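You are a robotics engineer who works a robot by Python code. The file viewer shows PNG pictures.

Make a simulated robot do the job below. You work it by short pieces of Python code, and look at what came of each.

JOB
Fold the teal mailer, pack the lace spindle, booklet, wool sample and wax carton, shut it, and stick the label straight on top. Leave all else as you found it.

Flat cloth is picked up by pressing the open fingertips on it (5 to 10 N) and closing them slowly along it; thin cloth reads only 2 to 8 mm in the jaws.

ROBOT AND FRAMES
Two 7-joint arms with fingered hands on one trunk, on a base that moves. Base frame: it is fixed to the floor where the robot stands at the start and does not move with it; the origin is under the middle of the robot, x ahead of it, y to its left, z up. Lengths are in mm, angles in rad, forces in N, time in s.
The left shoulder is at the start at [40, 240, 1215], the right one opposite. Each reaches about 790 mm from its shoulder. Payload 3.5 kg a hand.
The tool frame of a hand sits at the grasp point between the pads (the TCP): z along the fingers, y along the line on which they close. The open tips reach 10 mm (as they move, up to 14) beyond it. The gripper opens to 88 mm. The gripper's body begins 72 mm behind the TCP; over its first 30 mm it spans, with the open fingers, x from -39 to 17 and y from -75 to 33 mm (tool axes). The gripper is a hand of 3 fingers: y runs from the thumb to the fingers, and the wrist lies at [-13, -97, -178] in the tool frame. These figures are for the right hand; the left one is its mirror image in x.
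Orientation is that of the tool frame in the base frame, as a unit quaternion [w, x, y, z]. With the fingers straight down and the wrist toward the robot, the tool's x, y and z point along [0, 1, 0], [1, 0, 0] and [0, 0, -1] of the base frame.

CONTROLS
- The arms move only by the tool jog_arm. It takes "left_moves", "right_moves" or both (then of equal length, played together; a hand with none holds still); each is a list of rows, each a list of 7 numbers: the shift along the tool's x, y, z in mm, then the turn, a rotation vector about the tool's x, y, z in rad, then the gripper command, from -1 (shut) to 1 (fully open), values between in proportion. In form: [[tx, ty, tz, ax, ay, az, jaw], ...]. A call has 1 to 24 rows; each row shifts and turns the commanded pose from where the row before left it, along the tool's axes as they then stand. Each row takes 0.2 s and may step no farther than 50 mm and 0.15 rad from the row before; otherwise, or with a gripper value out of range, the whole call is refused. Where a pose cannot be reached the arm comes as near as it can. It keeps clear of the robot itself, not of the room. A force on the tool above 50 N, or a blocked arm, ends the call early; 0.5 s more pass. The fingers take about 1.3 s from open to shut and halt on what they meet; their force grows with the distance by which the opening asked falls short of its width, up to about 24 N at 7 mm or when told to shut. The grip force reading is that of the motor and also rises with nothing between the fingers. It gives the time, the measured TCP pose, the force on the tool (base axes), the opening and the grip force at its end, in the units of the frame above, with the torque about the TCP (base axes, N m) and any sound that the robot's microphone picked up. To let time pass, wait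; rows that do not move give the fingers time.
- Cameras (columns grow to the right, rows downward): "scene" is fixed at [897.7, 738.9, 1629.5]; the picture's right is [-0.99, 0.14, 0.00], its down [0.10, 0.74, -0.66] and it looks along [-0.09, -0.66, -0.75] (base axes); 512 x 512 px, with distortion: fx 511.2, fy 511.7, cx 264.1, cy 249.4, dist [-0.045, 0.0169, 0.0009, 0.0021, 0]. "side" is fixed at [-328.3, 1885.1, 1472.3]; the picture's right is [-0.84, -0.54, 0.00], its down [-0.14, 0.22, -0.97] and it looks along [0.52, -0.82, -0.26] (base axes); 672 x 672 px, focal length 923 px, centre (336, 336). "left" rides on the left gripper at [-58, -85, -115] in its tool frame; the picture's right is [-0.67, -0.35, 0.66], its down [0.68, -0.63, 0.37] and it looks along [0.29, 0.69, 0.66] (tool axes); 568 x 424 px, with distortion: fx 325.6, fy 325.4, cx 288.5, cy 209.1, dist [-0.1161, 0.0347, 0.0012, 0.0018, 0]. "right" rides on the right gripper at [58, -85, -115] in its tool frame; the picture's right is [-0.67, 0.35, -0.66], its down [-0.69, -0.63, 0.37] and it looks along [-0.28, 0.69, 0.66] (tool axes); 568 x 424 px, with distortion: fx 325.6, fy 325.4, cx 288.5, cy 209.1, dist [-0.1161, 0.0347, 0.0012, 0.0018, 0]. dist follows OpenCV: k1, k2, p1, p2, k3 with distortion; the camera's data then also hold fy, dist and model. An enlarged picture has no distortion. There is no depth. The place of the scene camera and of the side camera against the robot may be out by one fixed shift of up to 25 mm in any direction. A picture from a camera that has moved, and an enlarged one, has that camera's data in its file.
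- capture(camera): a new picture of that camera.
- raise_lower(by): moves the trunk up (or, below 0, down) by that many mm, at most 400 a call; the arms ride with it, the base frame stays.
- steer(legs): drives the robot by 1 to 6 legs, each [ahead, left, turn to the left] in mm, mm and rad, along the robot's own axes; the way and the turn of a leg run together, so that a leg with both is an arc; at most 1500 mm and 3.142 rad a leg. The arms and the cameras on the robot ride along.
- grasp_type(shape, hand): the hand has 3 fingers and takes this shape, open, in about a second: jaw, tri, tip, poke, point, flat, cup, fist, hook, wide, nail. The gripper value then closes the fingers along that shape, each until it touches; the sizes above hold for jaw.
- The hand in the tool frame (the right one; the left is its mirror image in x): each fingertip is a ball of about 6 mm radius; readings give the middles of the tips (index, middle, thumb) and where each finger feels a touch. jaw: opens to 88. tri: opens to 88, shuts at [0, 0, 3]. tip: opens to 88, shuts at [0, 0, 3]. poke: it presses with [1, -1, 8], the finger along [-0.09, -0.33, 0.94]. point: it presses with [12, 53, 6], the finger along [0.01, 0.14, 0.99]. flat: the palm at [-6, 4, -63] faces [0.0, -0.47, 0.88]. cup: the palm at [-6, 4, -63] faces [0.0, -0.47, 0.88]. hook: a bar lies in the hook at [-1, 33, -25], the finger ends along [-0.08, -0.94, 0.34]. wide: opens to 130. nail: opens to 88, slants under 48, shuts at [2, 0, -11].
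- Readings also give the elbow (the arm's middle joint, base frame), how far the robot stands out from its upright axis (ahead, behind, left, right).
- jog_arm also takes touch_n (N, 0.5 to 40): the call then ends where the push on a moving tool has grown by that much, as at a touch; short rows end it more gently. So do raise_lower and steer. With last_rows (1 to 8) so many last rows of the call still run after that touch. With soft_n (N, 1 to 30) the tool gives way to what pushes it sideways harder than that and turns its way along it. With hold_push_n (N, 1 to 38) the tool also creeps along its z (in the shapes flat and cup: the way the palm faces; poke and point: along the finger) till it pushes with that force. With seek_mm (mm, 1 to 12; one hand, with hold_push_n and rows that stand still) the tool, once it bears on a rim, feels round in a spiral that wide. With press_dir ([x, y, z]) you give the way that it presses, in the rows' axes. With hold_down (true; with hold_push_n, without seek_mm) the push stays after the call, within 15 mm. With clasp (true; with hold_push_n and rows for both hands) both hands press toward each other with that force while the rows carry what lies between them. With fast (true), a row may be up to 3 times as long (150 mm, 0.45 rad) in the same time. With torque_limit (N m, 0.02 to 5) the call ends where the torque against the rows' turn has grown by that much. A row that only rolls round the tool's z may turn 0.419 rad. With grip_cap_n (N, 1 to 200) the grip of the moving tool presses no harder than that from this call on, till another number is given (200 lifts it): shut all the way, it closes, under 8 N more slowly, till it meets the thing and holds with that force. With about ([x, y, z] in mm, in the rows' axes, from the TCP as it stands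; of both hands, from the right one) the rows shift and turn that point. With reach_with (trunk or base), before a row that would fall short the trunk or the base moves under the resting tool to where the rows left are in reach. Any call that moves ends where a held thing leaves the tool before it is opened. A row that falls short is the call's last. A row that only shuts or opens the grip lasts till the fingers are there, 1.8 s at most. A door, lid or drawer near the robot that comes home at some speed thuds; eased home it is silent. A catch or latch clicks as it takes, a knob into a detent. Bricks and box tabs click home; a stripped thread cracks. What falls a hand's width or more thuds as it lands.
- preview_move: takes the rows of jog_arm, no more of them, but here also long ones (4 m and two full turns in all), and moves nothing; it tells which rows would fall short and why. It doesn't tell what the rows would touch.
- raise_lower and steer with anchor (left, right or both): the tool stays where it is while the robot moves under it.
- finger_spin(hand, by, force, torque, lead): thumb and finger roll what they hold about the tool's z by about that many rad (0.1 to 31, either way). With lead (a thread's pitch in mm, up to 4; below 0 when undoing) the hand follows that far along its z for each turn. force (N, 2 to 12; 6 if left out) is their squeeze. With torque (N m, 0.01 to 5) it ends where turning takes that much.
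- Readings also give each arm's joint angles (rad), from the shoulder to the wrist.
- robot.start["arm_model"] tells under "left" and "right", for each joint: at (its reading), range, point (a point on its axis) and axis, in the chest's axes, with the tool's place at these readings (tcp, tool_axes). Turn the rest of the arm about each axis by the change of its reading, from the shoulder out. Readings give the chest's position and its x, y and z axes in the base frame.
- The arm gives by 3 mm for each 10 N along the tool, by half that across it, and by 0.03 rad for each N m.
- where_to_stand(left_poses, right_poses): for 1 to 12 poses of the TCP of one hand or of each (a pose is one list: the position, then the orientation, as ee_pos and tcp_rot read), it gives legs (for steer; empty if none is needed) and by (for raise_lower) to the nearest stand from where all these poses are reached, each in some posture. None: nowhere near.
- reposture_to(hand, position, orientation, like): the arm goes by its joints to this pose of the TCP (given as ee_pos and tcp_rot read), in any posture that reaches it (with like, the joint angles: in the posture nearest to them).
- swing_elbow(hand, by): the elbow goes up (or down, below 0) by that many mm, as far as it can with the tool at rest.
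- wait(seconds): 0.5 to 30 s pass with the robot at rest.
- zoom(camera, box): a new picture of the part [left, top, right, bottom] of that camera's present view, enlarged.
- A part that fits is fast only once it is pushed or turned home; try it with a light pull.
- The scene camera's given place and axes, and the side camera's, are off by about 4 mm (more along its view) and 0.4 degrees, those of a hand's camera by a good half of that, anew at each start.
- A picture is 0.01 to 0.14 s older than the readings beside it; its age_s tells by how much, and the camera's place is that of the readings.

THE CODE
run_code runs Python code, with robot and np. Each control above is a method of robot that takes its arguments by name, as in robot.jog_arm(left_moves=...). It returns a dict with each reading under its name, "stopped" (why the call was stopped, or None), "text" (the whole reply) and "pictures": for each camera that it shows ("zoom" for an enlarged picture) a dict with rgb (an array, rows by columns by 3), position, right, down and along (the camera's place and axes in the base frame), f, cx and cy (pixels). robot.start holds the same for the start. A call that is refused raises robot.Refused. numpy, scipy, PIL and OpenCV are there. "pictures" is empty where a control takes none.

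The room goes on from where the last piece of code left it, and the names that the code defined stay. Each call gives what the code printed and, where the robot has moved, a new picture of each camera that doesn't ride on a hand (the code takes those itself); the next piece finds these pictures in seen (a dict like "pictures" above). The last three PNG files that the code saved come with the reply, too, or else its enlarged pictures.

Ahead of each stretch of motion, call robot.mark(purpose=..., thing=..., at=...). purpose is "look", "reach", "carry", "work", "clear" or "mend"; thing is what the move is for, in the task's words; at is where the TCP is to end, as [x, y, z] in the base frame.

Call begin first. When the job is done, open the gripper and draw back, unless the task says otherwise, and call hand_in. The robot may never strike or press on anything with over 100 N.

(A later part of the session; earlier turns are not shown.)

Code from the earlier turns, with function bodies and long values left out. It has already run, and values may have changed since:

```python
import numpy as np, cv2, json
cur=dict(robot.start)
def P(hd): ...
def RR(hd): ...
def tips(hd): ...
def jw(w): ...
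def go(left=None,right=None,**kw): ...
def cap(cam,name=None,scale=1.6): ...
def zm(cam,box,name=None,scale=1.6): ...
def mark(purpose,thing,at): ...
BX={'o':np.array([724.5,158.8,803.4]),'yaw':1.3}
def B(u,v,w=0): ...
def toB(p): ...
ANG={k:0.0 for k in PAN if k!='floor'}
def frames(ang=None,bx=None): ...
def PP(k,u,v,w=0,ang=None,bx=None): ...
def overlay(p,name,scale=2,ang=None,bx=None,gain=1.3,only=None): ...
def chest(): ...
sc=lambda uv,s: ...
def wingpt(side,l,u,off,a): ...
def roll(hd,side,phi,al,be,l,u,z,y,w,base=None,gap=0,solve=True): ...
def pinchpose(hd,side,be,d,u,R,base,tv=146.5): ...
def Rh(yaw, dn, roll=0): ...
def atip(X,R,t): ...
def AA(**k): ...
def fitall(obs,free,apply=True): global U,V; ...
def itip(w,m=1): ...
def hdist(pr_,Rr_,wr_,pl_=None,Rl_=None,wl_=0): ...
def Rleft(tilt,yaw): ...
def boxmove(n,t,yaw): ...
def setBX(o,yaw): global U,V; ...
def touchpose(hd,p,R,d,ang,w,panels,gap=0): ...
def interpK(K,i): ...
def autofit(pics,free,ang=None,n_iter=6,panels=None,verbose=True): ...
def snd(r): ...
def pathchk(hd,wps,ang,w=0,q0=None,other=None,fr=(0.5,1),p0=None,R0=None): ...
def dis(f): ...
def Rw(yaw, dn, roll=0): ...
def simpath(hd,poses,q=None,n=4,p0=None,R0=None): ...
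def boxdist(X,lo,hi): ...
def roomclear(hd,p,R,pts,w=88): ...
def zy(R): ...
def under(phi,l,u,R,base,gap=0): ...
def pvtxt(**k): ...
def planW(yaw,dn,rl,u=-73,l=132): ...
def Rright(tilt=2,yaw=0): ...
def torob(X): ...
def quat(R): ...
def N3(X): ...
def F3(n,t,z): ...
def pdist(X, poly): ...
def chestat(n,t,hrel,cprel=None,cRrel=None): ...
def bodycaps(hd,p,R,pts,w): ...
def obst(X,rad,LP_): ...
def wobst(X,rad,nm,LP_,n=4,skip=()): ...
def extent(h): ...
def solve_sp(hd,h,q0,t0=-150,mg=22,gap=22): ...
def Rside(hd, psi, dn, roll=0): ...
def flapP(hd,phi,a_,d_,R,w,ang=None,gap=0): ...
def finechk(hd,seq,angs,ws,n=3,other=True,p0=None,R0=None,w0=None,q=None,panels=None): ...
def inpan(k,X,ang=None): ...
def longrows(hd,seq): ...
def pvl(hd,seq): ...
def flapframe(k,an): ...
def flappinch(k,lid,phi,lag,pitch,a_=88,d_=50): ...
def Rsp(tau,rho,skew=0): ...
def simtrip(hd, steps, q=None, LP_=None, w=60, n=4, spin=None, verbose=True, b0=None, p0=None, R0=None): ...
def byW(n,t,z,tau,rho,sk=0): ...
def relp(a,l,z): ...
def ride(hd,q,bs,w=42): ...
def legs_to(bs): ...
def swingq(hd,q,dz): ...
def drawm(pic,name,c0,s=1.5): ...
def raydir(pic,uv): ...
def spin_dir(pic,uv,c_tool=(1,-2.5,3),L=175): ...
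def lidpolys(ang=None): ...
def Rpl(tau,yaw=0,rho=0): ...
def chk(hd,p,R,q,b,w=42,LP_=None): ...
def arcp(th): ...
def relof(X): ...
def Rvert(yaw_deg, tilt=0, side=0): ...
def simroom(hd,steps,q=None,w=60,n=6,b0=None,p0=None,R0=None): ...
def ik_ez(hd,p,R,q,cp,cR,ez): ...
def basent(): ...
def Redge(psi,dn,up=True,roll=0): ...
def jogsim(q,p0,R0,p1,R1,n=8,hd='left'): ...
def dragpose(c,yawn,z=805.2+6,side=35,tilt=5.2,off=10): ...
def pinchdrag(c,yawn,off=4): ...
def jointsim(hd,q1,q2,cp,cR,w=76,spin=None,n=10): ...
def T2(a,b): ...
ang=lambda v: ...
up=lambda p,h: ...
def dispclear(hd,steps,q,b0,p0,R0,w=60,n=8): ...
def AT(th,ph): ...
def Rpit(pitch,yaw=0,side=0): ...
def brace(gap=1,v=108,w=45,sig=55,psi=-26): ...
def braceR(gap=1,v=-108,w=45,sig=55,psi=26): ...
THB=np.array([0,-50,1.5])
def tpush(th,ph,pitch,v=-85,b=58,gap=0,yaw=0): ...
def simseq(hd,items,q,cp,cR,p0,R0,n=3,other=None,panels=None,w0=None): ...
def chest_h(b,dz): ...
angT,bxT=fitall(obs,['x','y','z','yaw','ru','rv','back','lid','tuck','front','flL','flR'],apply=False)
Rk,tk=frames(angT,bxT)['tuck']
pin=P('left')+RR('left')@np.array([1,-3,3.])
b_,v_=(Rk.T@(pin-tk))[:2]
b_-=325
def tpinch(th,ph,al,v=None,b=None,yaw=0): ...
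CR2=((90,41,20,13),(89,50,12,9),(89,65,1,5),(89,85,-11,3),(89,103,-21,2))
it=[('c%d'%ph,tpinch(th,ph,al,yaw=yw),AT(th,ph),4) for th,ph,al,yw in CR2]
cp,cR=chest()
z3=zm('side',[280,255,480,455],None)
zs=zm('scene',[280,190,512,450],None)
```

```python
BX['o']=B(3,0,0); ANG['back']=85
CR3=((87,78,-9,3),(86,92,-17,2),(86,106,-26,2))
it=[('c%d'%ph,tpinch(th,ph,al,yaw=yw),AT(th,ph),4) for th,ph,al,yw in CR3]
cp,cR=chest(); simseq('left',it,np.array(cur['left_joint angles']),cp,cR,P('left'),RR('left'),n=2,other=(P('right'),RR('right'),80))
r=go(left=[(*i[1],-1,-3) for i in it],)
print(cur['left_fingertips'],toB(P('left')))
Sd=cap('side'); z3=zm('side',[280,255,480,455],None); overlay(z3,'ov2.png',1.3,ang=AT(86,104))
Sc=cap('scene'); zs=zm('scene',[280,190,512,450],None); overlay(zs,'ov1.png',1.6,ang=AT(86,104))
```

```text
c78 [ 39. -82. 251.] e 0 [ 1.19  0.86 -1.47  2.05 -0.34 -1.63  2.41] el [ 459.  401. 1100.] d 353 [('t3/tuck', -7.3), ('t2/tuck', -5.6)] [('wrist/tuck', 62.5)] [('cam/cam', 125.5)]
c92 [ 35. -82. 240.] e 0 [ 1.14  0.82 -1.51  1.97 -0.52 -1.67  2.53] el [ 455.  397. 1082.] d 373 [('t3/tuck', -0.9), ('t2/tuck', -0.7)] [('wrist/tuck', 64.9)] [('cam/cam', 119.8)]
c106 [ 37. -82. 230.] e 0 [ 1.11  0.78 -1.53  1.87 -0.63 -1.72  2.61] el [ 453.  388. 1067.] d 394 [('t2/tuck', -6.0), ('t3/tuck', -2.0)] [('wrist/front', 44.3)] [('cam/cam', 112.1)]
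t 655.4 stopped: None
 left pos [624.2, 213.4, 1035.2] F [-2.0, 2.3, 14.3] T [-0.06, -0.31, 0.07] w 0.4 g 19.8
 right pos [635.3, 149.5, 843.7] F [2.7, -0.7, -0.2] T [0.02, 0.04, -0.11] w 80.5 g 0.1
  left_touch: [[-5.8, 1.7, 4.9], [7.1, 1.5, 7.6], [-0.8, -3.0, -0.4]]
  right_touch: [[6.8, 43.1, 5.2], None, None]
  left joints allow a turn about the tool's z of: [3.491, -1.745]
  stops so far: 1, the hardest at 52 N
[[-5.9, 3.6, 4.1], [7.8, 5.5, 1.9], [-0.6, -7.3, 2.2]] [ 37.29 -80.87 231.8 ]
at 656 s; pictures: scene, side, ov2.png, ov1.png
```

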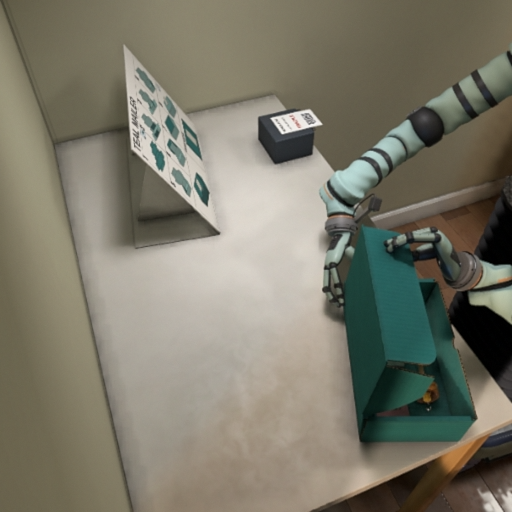

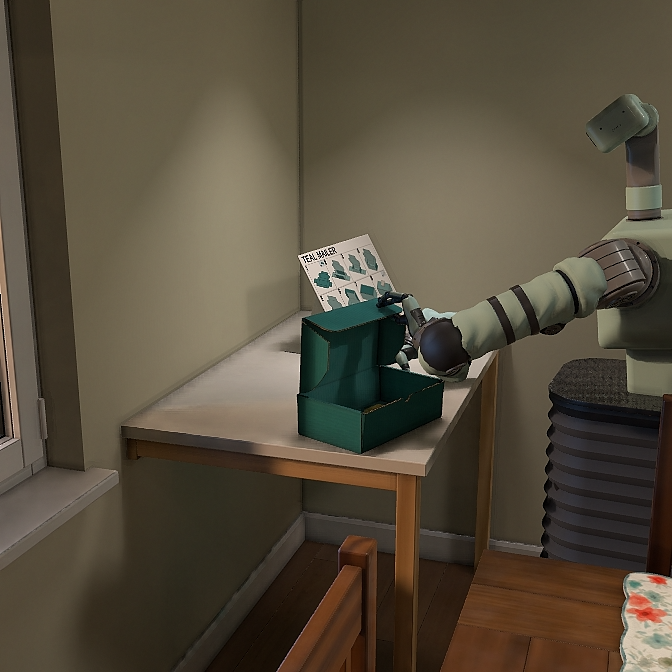

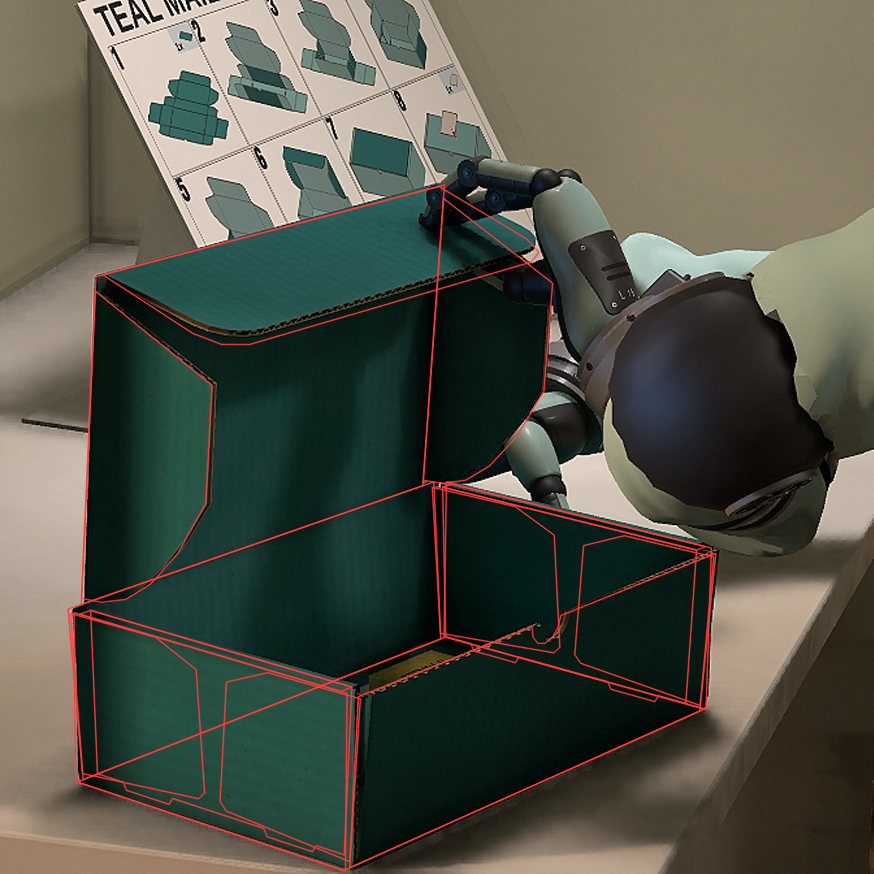

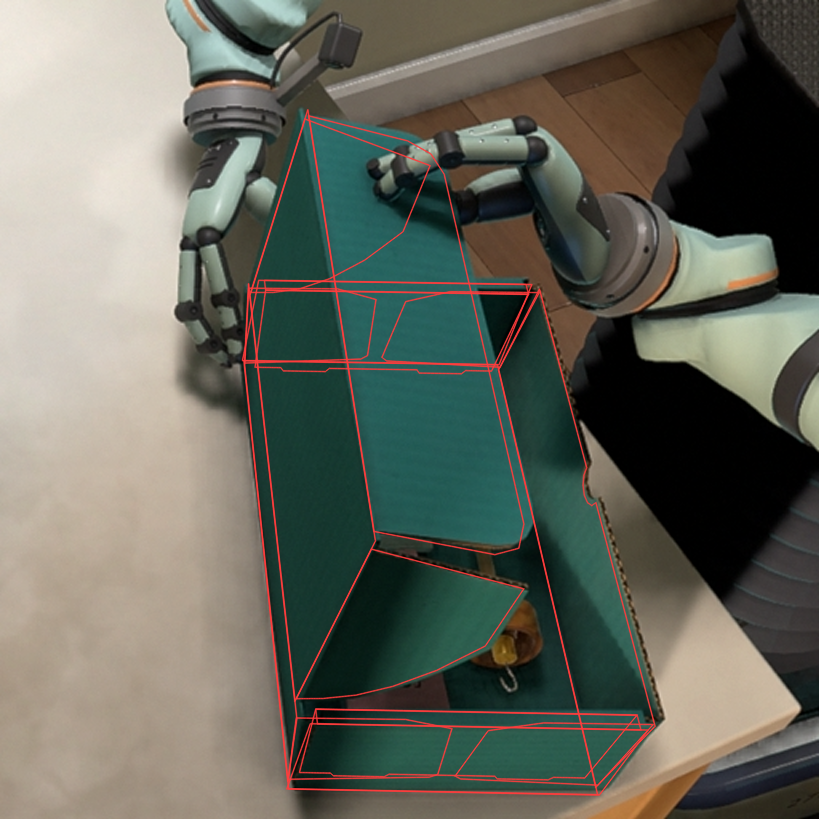

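```python
def Rpit2(pitch,side=0,yaw=0):
    # pitch about the box's v axis after a side lean
    return Rvert(BX['yaw']+yaw,90-pitch,side)
def tpush(th,ph,pitch,v=-88,b=55,gap=0,yaw=0,side=0):
    R=Rpit2(pitch,side,yaw); c=PP('tuck',325+b,v,-3-5.7-gap,ang=AT(th,ph))
    return c-R@THB,R
def thumbat(u,v,w,pitch,side=0,op=88):
    R=Rpit2(pitch,side); return B(u,v,w)-R@np.array([0,-op/2-6,1.5]),R
AR=AT(93,48)
rel=[('r1',tpinch(88,72,-2),AT(89,62),26),('r2',(B(28,-82,272),Rpit2(26)),AR,56),('r3',thumbat(-8,-84,290,45,5,76),AR,76),('r4',thumbat(30,-86,322,72,10),AR,88)]
cl=[('C0',tpush(93,48,88,gap=4,b=56,side=12),AR,88)]
for th,ph,pit,b,sd in ((82,52,86,56,12),(68,58,84,56,12),(55,66,80,56,10),(44,78,74,54,8),(35,92,68,52,5),(28,100,68,50,3),(22,98,70,48,0),(17,95,73,46,0)): cl.append(('p%d'%th,tpush(th,ph,pit,b=b,side=sd),AT(th,ph),88))
cp,cR=chest()
simseq('left',rel+cl,np.array(cur['left_joint angles']),cp,cR,P('left'),RR('left'),n=4,other=(P('right'),RR('right'),80),w0=4)
pvl('left',[i[1] for i in rel+cl])
```

```text
r1 [ 43. -82. 255.] e 0 [ 1.21  0.88 -1.47  2.05 -0.38 -1.54  2.42] el [ 459.  408. 1107.] d 354 [('m3/tuck', -7.4), ('i3/tuck', -7.3)] [('wrist/front', 57.2)] [('cam/cam', 113.2)]
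r2 [ 28. -82. 272.] e 0 [ 1.27  0.96 -1.43  2.19 -0.14 -1.53  2.3 ] el [ 458.  421. 1134.] d 320 [('i3/tuck', -1.8), ('m3/tuck', -1.3)] [('wrist/tuck', 87.7)] [('cam/cam', 135.0)]
r3 [ 22. -84. 322.] e 0 [ 1.55  1.12 -1.36  2.27  0.48 -1.29  2.09] el [ 451.  436. 1223.] d 299 [('i3/tuck', 11.5), ('m3/tuck', 11.8)] [('wrist/tuck', 114.5)] [('cam/t3', 162.8)]
r4 [ 77. -86. 339.] e 0 [ 1.83  1.02 -1.42  1.8   1.35 -0.98  1.48] el [ 463.  389. 1283.] d 410 [('t3/tuck', 21.9), ('t2/tuck', 35.4)] [('wrist/tuck', 110.7)] [('cam/t3', 188.2)]
C0 [115. -88. 292.] e 0 [ 1.8   0.8  -1.42  1.39  1.78 -1.07  1.12] el [ 488.  333. 1261.] d 488 [('t3/tuck', 3.3), ('t2/tuck', 15.7)] [('wrist/tuck', 73.3)] [('cam/t3', 181.8)]
p82 [ 71. -88. 279.] e 0 [ 1.78  0.94 -1.44  1.67  1.62 -1.03  1.32] el [ 476.  372. 1264.] d 437 [('t3/tuck', 0.1), ('t2/tuck', 14.9)] [('wrist/tuck', 72.9)] [('cam/t3', 170.2)]
p68 [ 25. -88. 254.] e 0 [ 1.72  1.05 -1.45  1.93  1.41 -1.02  1.53] el [ 463.  406. 1256.] d 382 [('t3/tuck', -0.9), ('t2/tuck', 14.7)] [('wrist/tuck', 75.6)] [('cam/i3', 160.2)]
p55 [-10. -88. 219.] e 0 [ 1.62  1.1  -1.46  2.13  1.13 -1.08  1.75] el [ 456.  425. 1234.] d 335 [('t3/tuck', -0.8), ('t2/tuck', 15.2)] [('wrist/tuck', 82.9)] [('cam/i3', 140.1)]
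p44 [-27. -88. 184.] e 0 [ 1.47  1.09 -1.46  2.24  0.82 -1.18  1.93] el [ 454.  435. 1197.] d 308 [('t3/tuck', -0.4), ('t2/tuck', 13.9)] [('wrist/tuck', 87.8)] [('cam/i3', 129.6)]
p35 [-31. -88. 154.] e 0 [ 1.34  1.03 -1.48  2.26  0.58 -1.3   2.04] el [ 454.  433. 1160.] d 302 [('t3/tuck', -0.3), ('t2/tuck', 10.5)] [('wrist/lid', 75.9)] [('cam/i3', 125.2)]
p28 [-29. -88. 132.] e 0 [ 1.3   0.99 -1.5   2.23  0.53 -1.34  2.05] el [ 458.  425. 1144.] d 311 [('t3/tuck', -0.2), ('t2/tuck', 6.5)] [('wrist/lid', 63.8)] [('i1/i3', 115.1)]
p22 [-32. -88. 115.] e 0 [ 1.3   0.94 -1.52  2.2   0.57 -1.41  2.05] el [ 462.  415. 1137.] d 317 [('t3/tuck', -0.2), ('t2/tuck', 4.7)] [('wrist/lid', 60.5)] [('i3/i3', 103.3)]
p17 [-33. -88. 101.] e 0 [ 1.3   0.93 -1.54  2.17  0.61 -1.38  2.02] el [ 464.  411. 1135.] d 325 [('t3/tuck', -0.2), ('t3/front', -0.0)] [('wrist/lid', 57.9)] [('i3/i3', 92.0)]
every row is in reach
at 656 s; pictures: scene, side
```

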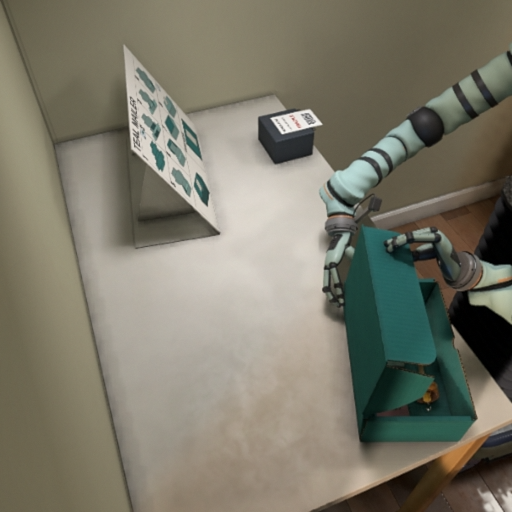

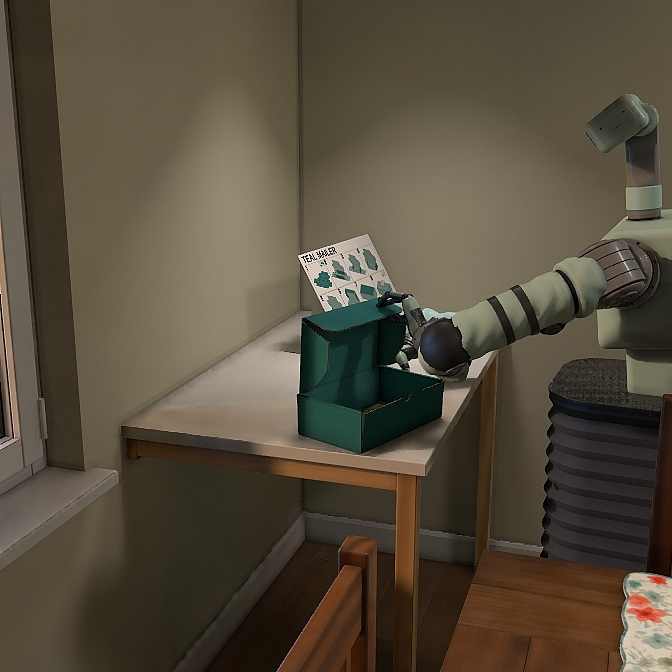

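```python
mark('clear','teal mailer',rel[2][1][0])
r=go(left=[(*tpinch(86,96,-19,yaw=2),jw(16),-2),(*tpinch(87,78,-8),jw(40),-2),(*rel[1][1],jw(62),-3),(*rel[2][1],jw(80),-4)],grip_cap_n=200)
print(toB(P('left')),[toB(t).round(1) for t in tips('left')])
Sd=cap('side'); z3=zm('side',[280,255,480,455],'z2.png',1.4)
Sc=cap('scene'); zs=zm('scene',[280,190,512,450],'z1.png',1.7)
PLt=cap('left',None); overlay(PLt,'ov1.png',1.5,ang=AR)
```

```text
t 658.2 stopped: None
 left pos [610.8, 211.6, 1120.0] F [0.1, 0.6, -0.4] T [-0.01, -0.01, 0.02] w 77.5 g 0.0
 right pos [635.6, 149.9, 844.3] F [0.1, -0.2, -0.5] T [-0.02, 0.03, -0.02] w 78.8 g 0.0
  left joints allow a turn about the tool's z of: [5.585, -1.571]
  stops so far: 1, the hardest at 52 N
[ 24.3  -84.64 316.6 ] [array([ 59. , -89.8, 344.7]), array([ 60.5, -76. , 345. ]), array([ -6.2, -84.9, 283.9])]
at 658 s; pictures: scene, side, z2.png, z1.png, ov1.png
```

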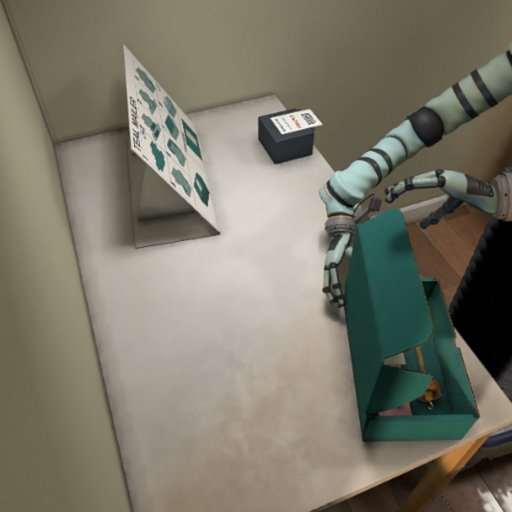

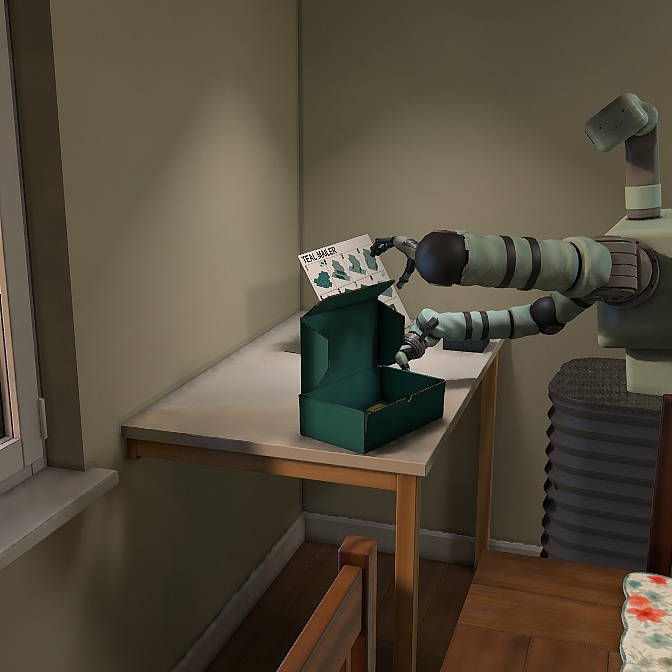

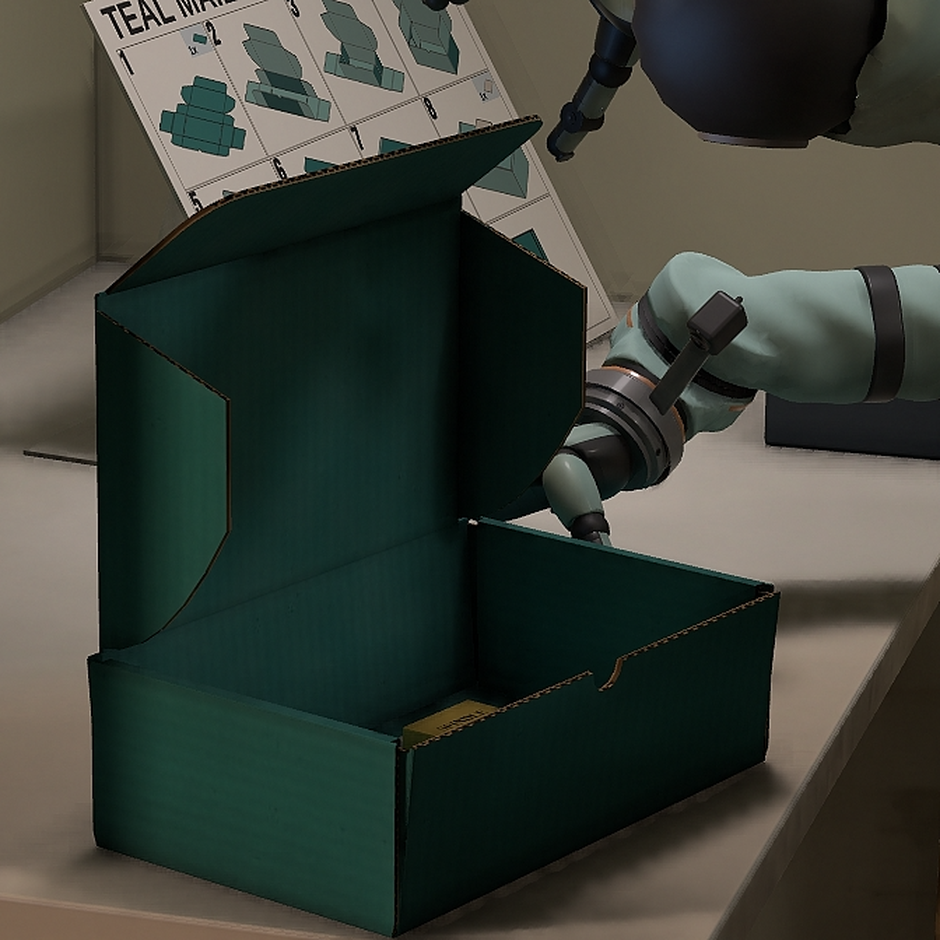

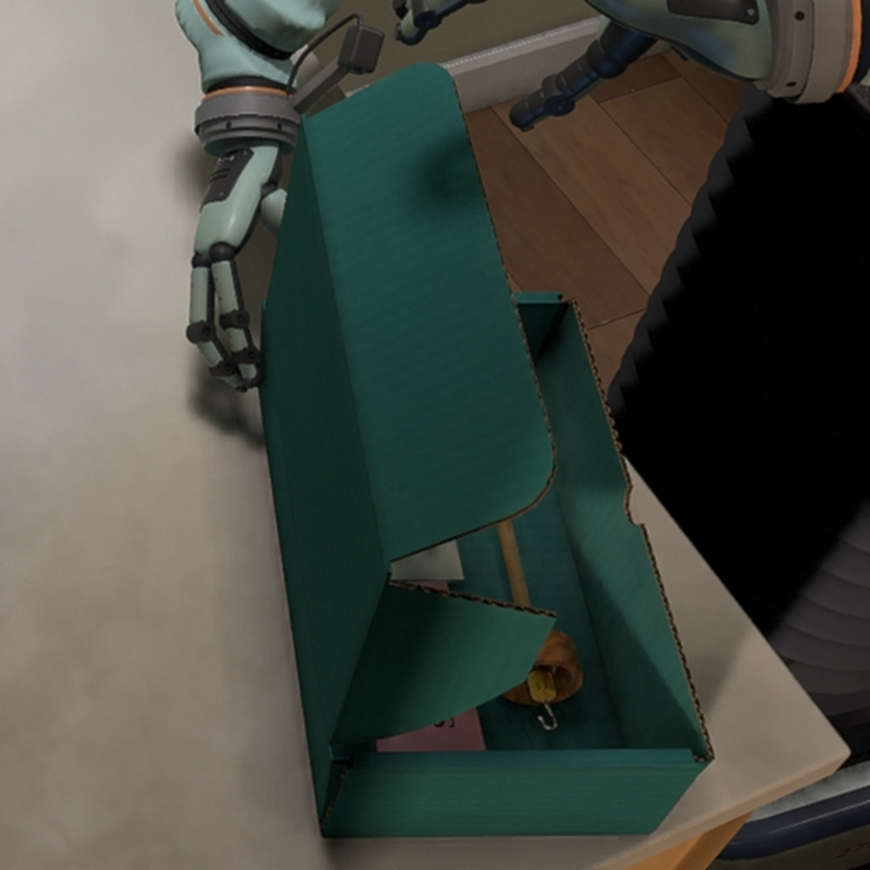

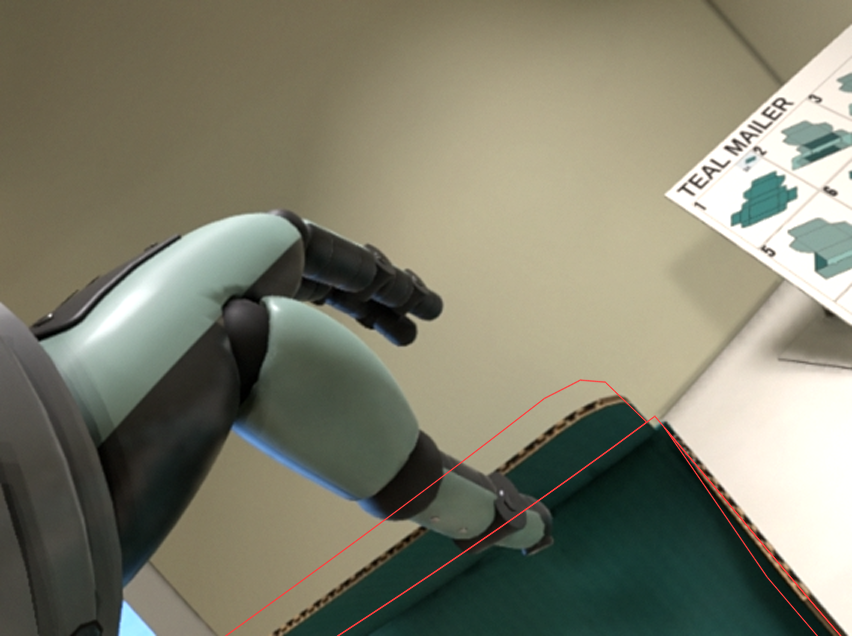

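```python
s=1.7; s2=1.4
obs=[(zs,sc((387,570),s),'lid',(325,127,-3)),(zs,sc((556,615),s),'flL',(292,201,-1.5)),(zs,sc((302,116),s),'lid',(325,-127,-3)),(zs,sc((321,835),s),'floor',(84,140.5,-3)),(zs,sc((652,833),s),'floor',(-82.5,140.5,-3)),
(zs,sc((712,757),s),'front',(-164,136,-1.5)),(zs,sc((575,299),s),'front',(-164,-136,-1.5)),(zs,sc((263,310),s),'back',(165,-136,-3)),(zs,sc((553,466),s),'tuck',(401.5,104,-1.5)),(zs,sc((453,80),s),'tuck',(401.5,-104,-1.5)),
(z3,sc((97,294),s2),'lid',(325,127,-1.5)),(z3,sc((228,399),s2),'flL',(292,201,-1.5)),(z3,sc((584,289),s2),'flR',(292,-201,-1.5)),(z3,sc((96,845),s2),'floor',(84,140.5,-3)),(z3,sc((393,937),s2),'floor',(-83.5,139.5,-3)),(z3,sc((766,759),s2),'floor',(-84,-136,-3)),
(z3,sc((778,592),s2),'front',(-164,-136,-1.5)),(z3,sc((405,749),s2),'front',(-164,136,-1.5)),(z3,sc((88,657),s2),'back',(165,136,-3)),(z3,sc((225,198),s2),'tuck',(401.5,104,-1.5)),(z3,sc((533,117),s2),'tuck',(401.5,-104,-1.5)),
(PLt,sc((665,424),1.5),'lid',(325,-127,-1.5)),(PLt,sc((600,403),1.5),'tuck',(401.5,-104,-1.5))]
ANG.update(AR)
fitall(obs,['x','y','yaw','back','lid','tuck','front','flL','flR'])
print('theta',180-ANG['back']-ANG['lid'],[(frames()['back'][0].T@(t-frames()['back'][1])).round(1) for t in tips('right')])
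PRb=cap('right',None); overlay(PRb,'ov1.png',1.5)
for th in (30,26,22):
  print(th,[ (ph,toB(PP('tuck',401.5,0,-3,ang=AT(th,ph))).round(1)[[0,2]]) for ph in (92,96,100,104)])
print('front top inner',toB(PP('front',-164,50,0)))
```

```text
{'x': np.float64(-5.5), 'y': np.float64(-2.8), 'yaw': np.float64(1.6), 'back': np.float64(-0.4), 'lid': np.float64(2.9), 'tuck': np.float64(4.4), 'front': np.float64(0.4), 'flL': np.float64(-1.1), 'flR': np.float64(0.1)}
fit [593.9 296.1 803.4] -6.97 nt [649.6 135.7] {'front': 86.7, 'back': 84.6, 'lid': 4.9, 'tuck': 52.4, 'efL': 90.0, 'ebL': 90.0, 'flL': 88.3, 'sL': 90.0, 'tL': 90.0, 'iL': 90.0, 'efR': 90.0, 'ebR': 90.0, 'flR': 92.8, 'sR': 90.0, 'tR': 90.0, 'iR': 90.0} res [ 1.8  0.6  1.2  3.1  2.6  1.5  1.6  5.5  3.9  1.   0.3  0.3  0.6  2.4  3.4  3.7  0.7  2.3  1.3  6.6  2.2  1.9 12. ]
theta 90.50905039404311 [array([ 126.8, -107.2,   -6.9]), array([ 116.2, -114.5,  -12.9]), array([ 115.9, -167.7,   60.9])]
30 [(92, array([-86.4,  94.8])), (96, array([-81.6,  92.3])), (100, array([-76.7,  90.3])), (104, array([-71.7,  88.5]))]
26 [(92, array([-86.9,  82.5])), (96, array([-82. ,  80.4])), (100, array([-76.9,  78.6])), (104, array([-71.8,  77.2]))]
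22 [(92, array([-86.5,  70.2])), (96, array([-81.5,  68.4])), (100, array([-76.3,  67. ])), (104, array([-71.1,  66. ]))]
front top inner [-84.77  50.    80.95]
at 658 s; pictures: ov1.png
```

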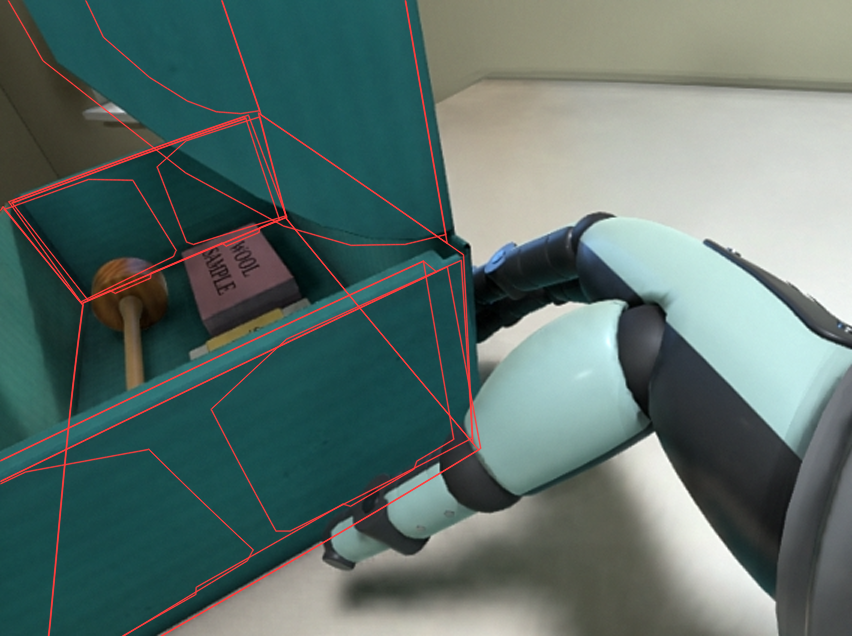

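```python
AR=dict(ANG)
def CL(th,ph,pit,b,sd,gap=0): return tpush(th,ph,pit,b=b,side=sd,gap=gap,v=-90)
pre=[('r4',thumbat(22,-88,314,70,10),AR,88),('C0',CL(90.5,52,86,58,12,gap=5),AR,88)]
c1=[('p%d'%th,CL(th,ph,pit,b,sd),AT(th,ph),88) for th,ph,pit,b,sd in ((82,56,86,57,12),(72,60,85,57,12))]
cp,cR=chest()
simseq('left',pre+c1,np.array(cur['left_joint angles']),cp,cR,P('left'),RR('left'),n=5,other=(P('right'),RR('right'),80),w0=78)
mark('reach','teal mailer',pre[-1][1][0])
r=go(left=[(*pre[0][1],1,16),(*pre[1][1],1,12)],show=False)
print(r['stopped'],toB(tips('left')[2]),toB(pre[1][1][0]+pre[1][1][1]@THB))
mark('work','teal mailer',CL(17,95,73,46,0)[0])
r=go(left=[(*i[1],1,12) for i in c1])
print(cur['left_fingertips'])
Sd=cap('side'); z3=zm('side',[280,255,480,455],None); overlay(z3,'ov2.png',1.3,ang=AT(72,60))
PRb=cap('right',None); overlay(PRb,'ov1.png',1.5,ang=AT(72,60))
```

```text
r4 [ 68. -88. 332.] e 0 [ 1.81  1.04 -1.41  1.9   1.23 -1.03  1.63] el [ 463.  396. 1279.] d 389 [('t3/tuck', 16.1), ('t2/tuck', 29.9)] [('wrist/tuck', 105.3)] [('cam/t3', 182.2)]
C0 [103. -90. 292.] e 0 [ 1.8   0.86 -1.43  1.53  1.67 -1.05  1.27] el [ 485.  349. 1265.] d 463 [('t3/tuck', 5.5), ('t2/tuck', 18.9)] [('wrist/tuck', 77.6)] [('cam/t3', 174.8)]
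p82 [ 69. -90. 276.] e 0 [ 1.78  0.94 -1.45  1.72  1.57 -1.05  1.41] el [ 477.  373. 1265.] d 428 [('t3/tuck', 0.1), ('t2/tuck', 15.4)] [('wrist/tuck', 76.6)] [('cam/t3', 164.1)]
p72 [ 35. -90. 259.] e 0 [ 1.75  1.01 -1.46  1.89  1.44 -1.05  1.55] el [ 469.  395. 1261.] d 390 [('t3/tuck', -0.4), ('t2/tuck', 15.3)] [('wrist/tuck', 77.4)] [('cam/t3', 158.4)]
None [ 55.04 -89.87 287.68] [ 53.   -90.   287.27]
t 662.8 stopped: None
 left pos [617.5, 203.8, 1061.6] F [1.4, -0.1, 0.2] T [0.02, 0.03, -0.03] w 85.0 g 0.0
 right pos [635.7, 149.9, 844.3] F [0.0, 0.9, 0.0] T [0.02, 0.01, 0.0] w 78.8 g 0.0
  left_touch: [None, None, [1.0, -55.8, 3.7]]
  left joints allow a turn about the tool's z of: [2.094, -1.92]
  stops so far: 1, the hardest at 52 N
[[-4.8, 48.9, 2.9], [8.9, 50.3, 2.6], [0.0, -53.4, -2.4]]
at 663 s; pictures: scene, side, ov2.png, ov1.png
```

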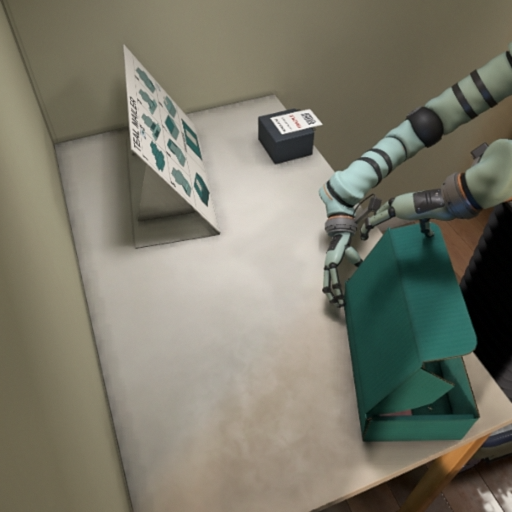

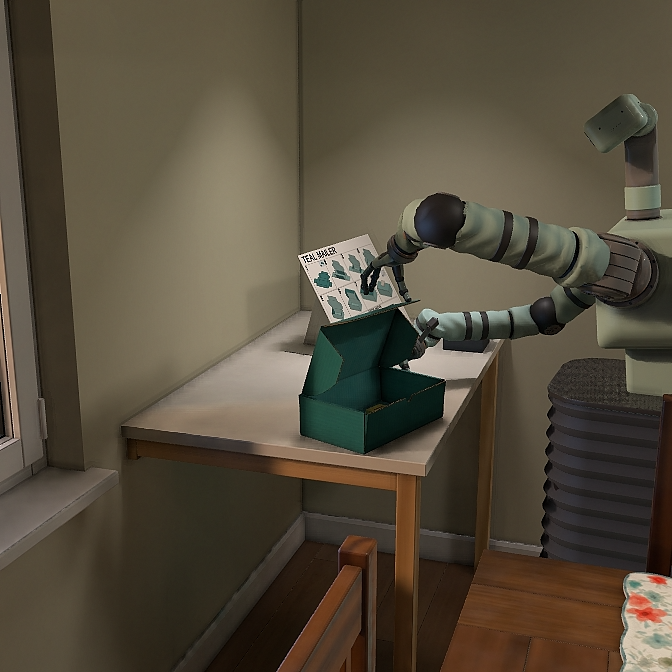

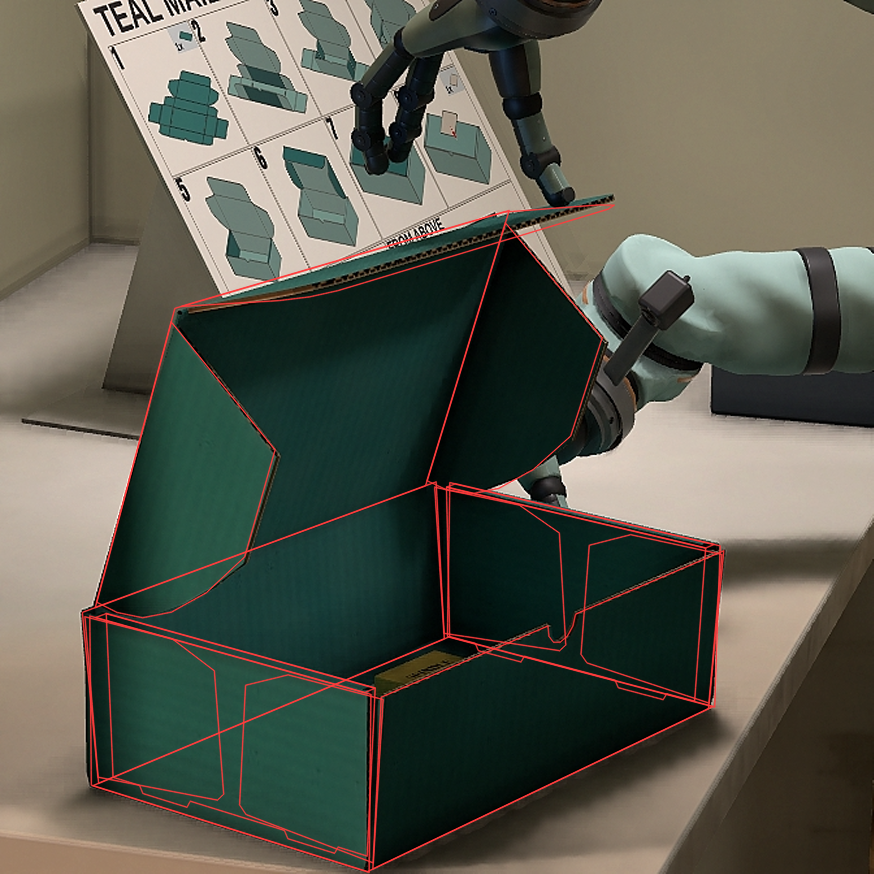

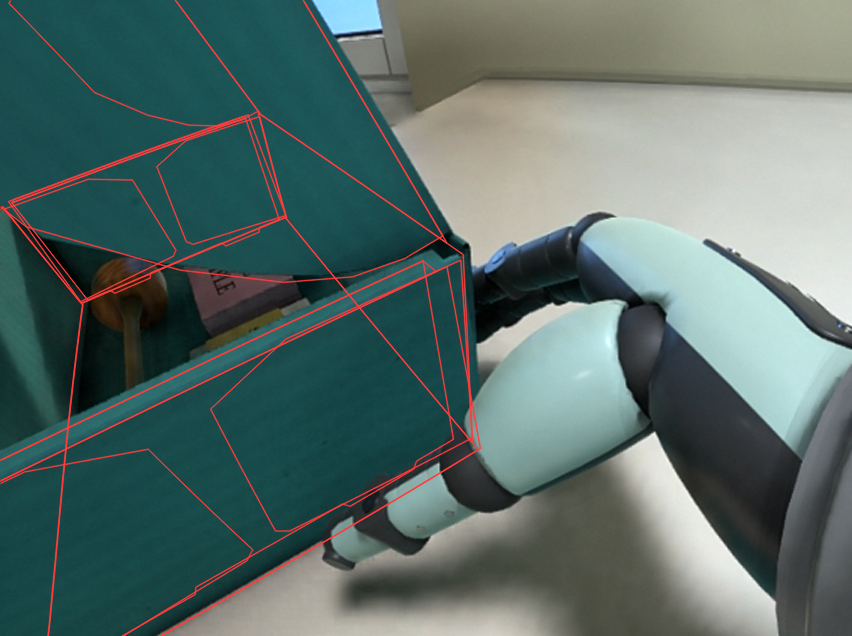

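```python
THB=np.array([0,-53,-2.0])
c2=[('p%d'%th,CL(th,ph,pit,b,sd),AT(th,ph),88) for th,ph,pit,b,sd in ((63,63,83,57,12),(53,69,80,57,10))]
r=go(left=[(*i[1],1,10) for i in c2],touch_n=6)
print(cur['left_fingertips'])
Sd=cap('side'); z3=zm('side',[285,290,465,470],None); overlay(z3,'ov2.png',1.3,ang=AT(53,69))
PRb=cap('right','R_br.png',1.5)
z5=zm('scene',[340,330,490,460],'z1.png',1.6)
```

```text
t 666.0 stopped: None
 left pos [571.3, 206.9, 1012.5] F [-0.2, 0.8, 2.3] T [0.0, 0.1, -0.01] w 85.0 g 0.1
 right pos [635.3, 150.0, 844.4] F [0.2, 0.5, -0.1] T [-0.04, 0.02, -0.03] w 78.8 g 0.2
  left_touch: [None, None, [1.6, -54.2, 3.1]]
  left joints allow a turn about the tool's z of: [0.524, -1.047]
  stops so far: 1, the hardest at 52 N
[[-4.8, 48.9, 2.9], [8.9, 50.3, 2.6], [-0.4, -55.2, -1.5]]
at 666 s; pictures: scene, side, ov2.png, R_br.png, z1.png
```

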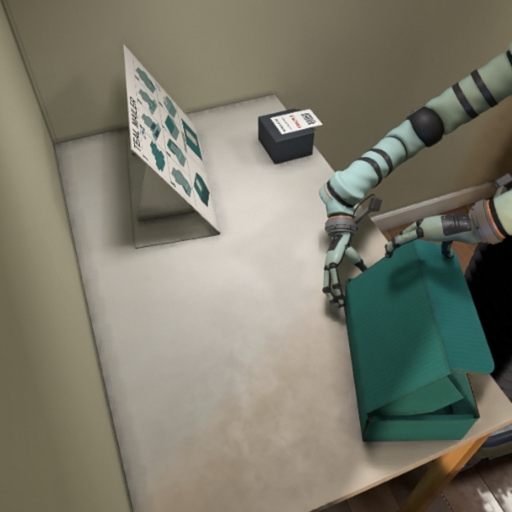

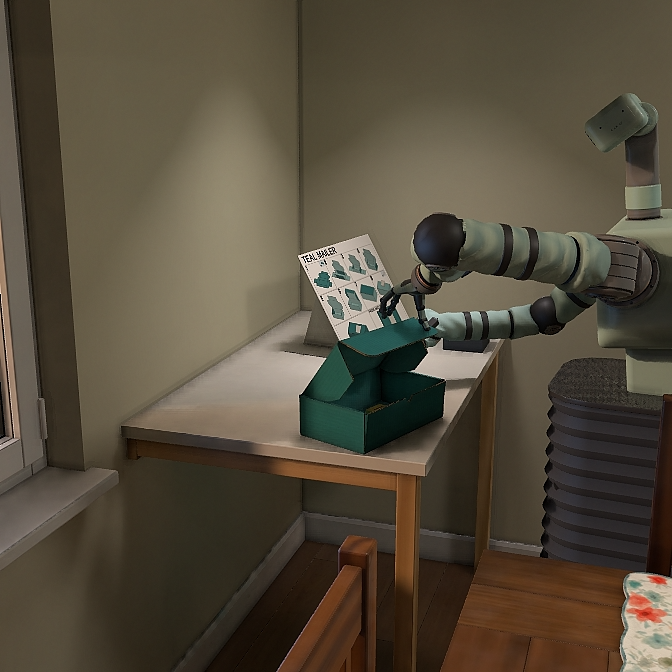

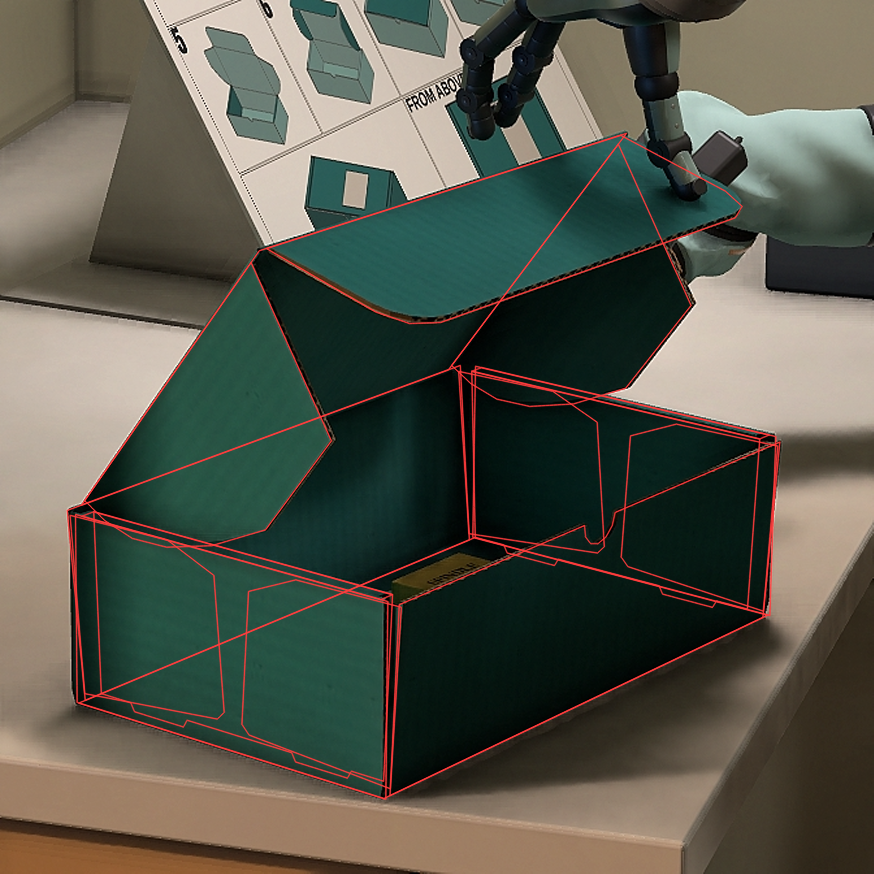

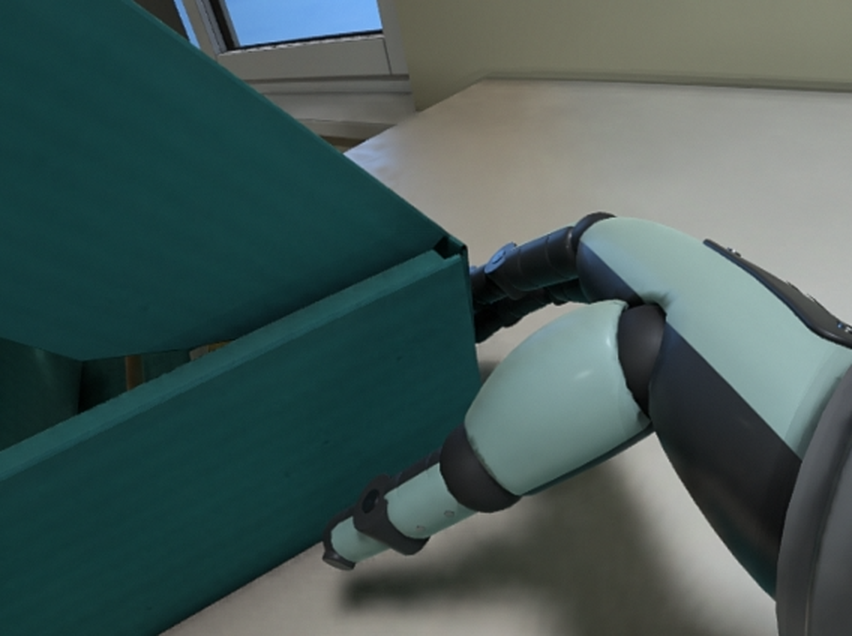

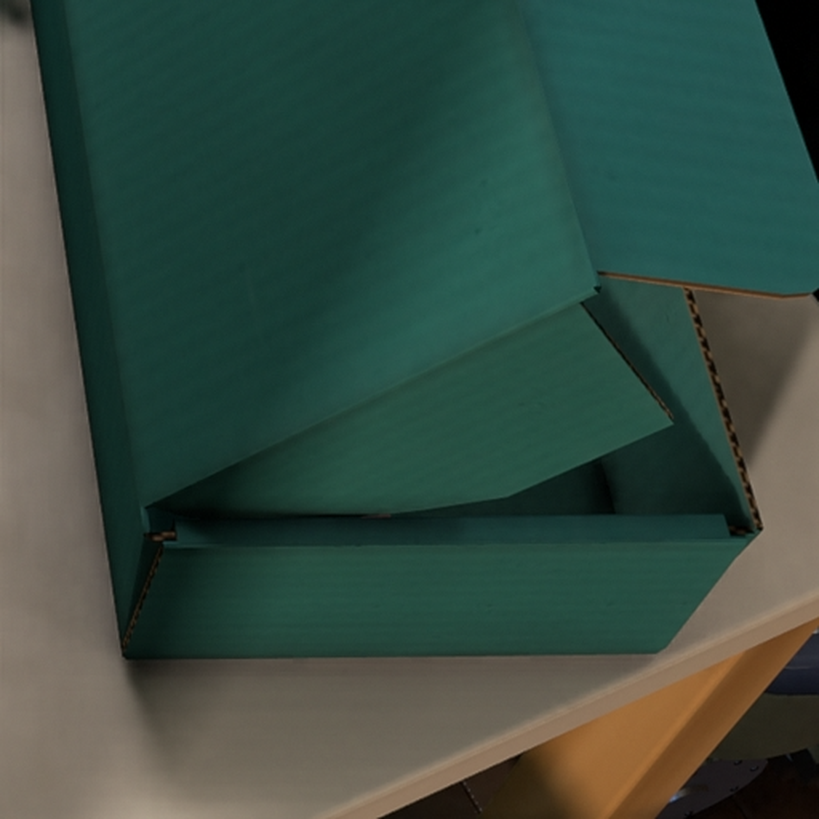

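```python
THB=np.array([0,-56,-2.0])
c3=[('p%d'%th,CL(th,ph,pit,b,sd),AT(th,ph),88) for th,ph,pit,b,sd in ((44,79,74,56,8),(36,92,69,54,5),(31,100,68,53,3))]
r=go(left=[(*i[1],1,9) for i in c3])
print(cur['left_fingertips'],cur['left_joint angles'],[toB(t).round(1) for t in tips('left')])
Sd=cap('side'); z3=zm('side',[285,300,465,480],'z2.png',1.3); overlay(z3,'ov2.png',1.3,ang=AT(31,100))
PLt=cap('left','L_t.png',1.5)
z5=zm('scene',[340,250,512,460],'z1.png',1.6)
```

```text
t 668.6 stopped: None
 left pos [561.0, 210.0, 938.4] F [-2.1, -0.2, 3.0] T [0.0, 0.15, -0.03] w 87.0 g 0.0
 right pos [636.1, 149.6, 844.6] F [2.6, -0.8, 0.0] T [0.02, 0.03, -0.07] w 79.9 g 0.0
  left_touch: [None, None, [1.9, -54.0, -0.6]]
  right_touch: [[5.6, 43.6, 4.5], None, None]
  left joints allow a turn about the tool's z of: [4.189, -1.396]
  stops so far: 1, the hardest at 52 N
[[-4.8, 48.9, 2.9], [8.6, 50.5, 4.2], [1.2, -57.8, -3.2]] [1.431, 0.962, -1.604, 2.234, 0.586, -1.398, 2.176] [array([ 24.3, -94.2, 150.6]), array([ 26.4, -80.9, 149.3]), array([-77.1, -88.4, 116.6])]
at 669 s; pictures: scene, side, ov2.png, L_t.png, z1.png
```

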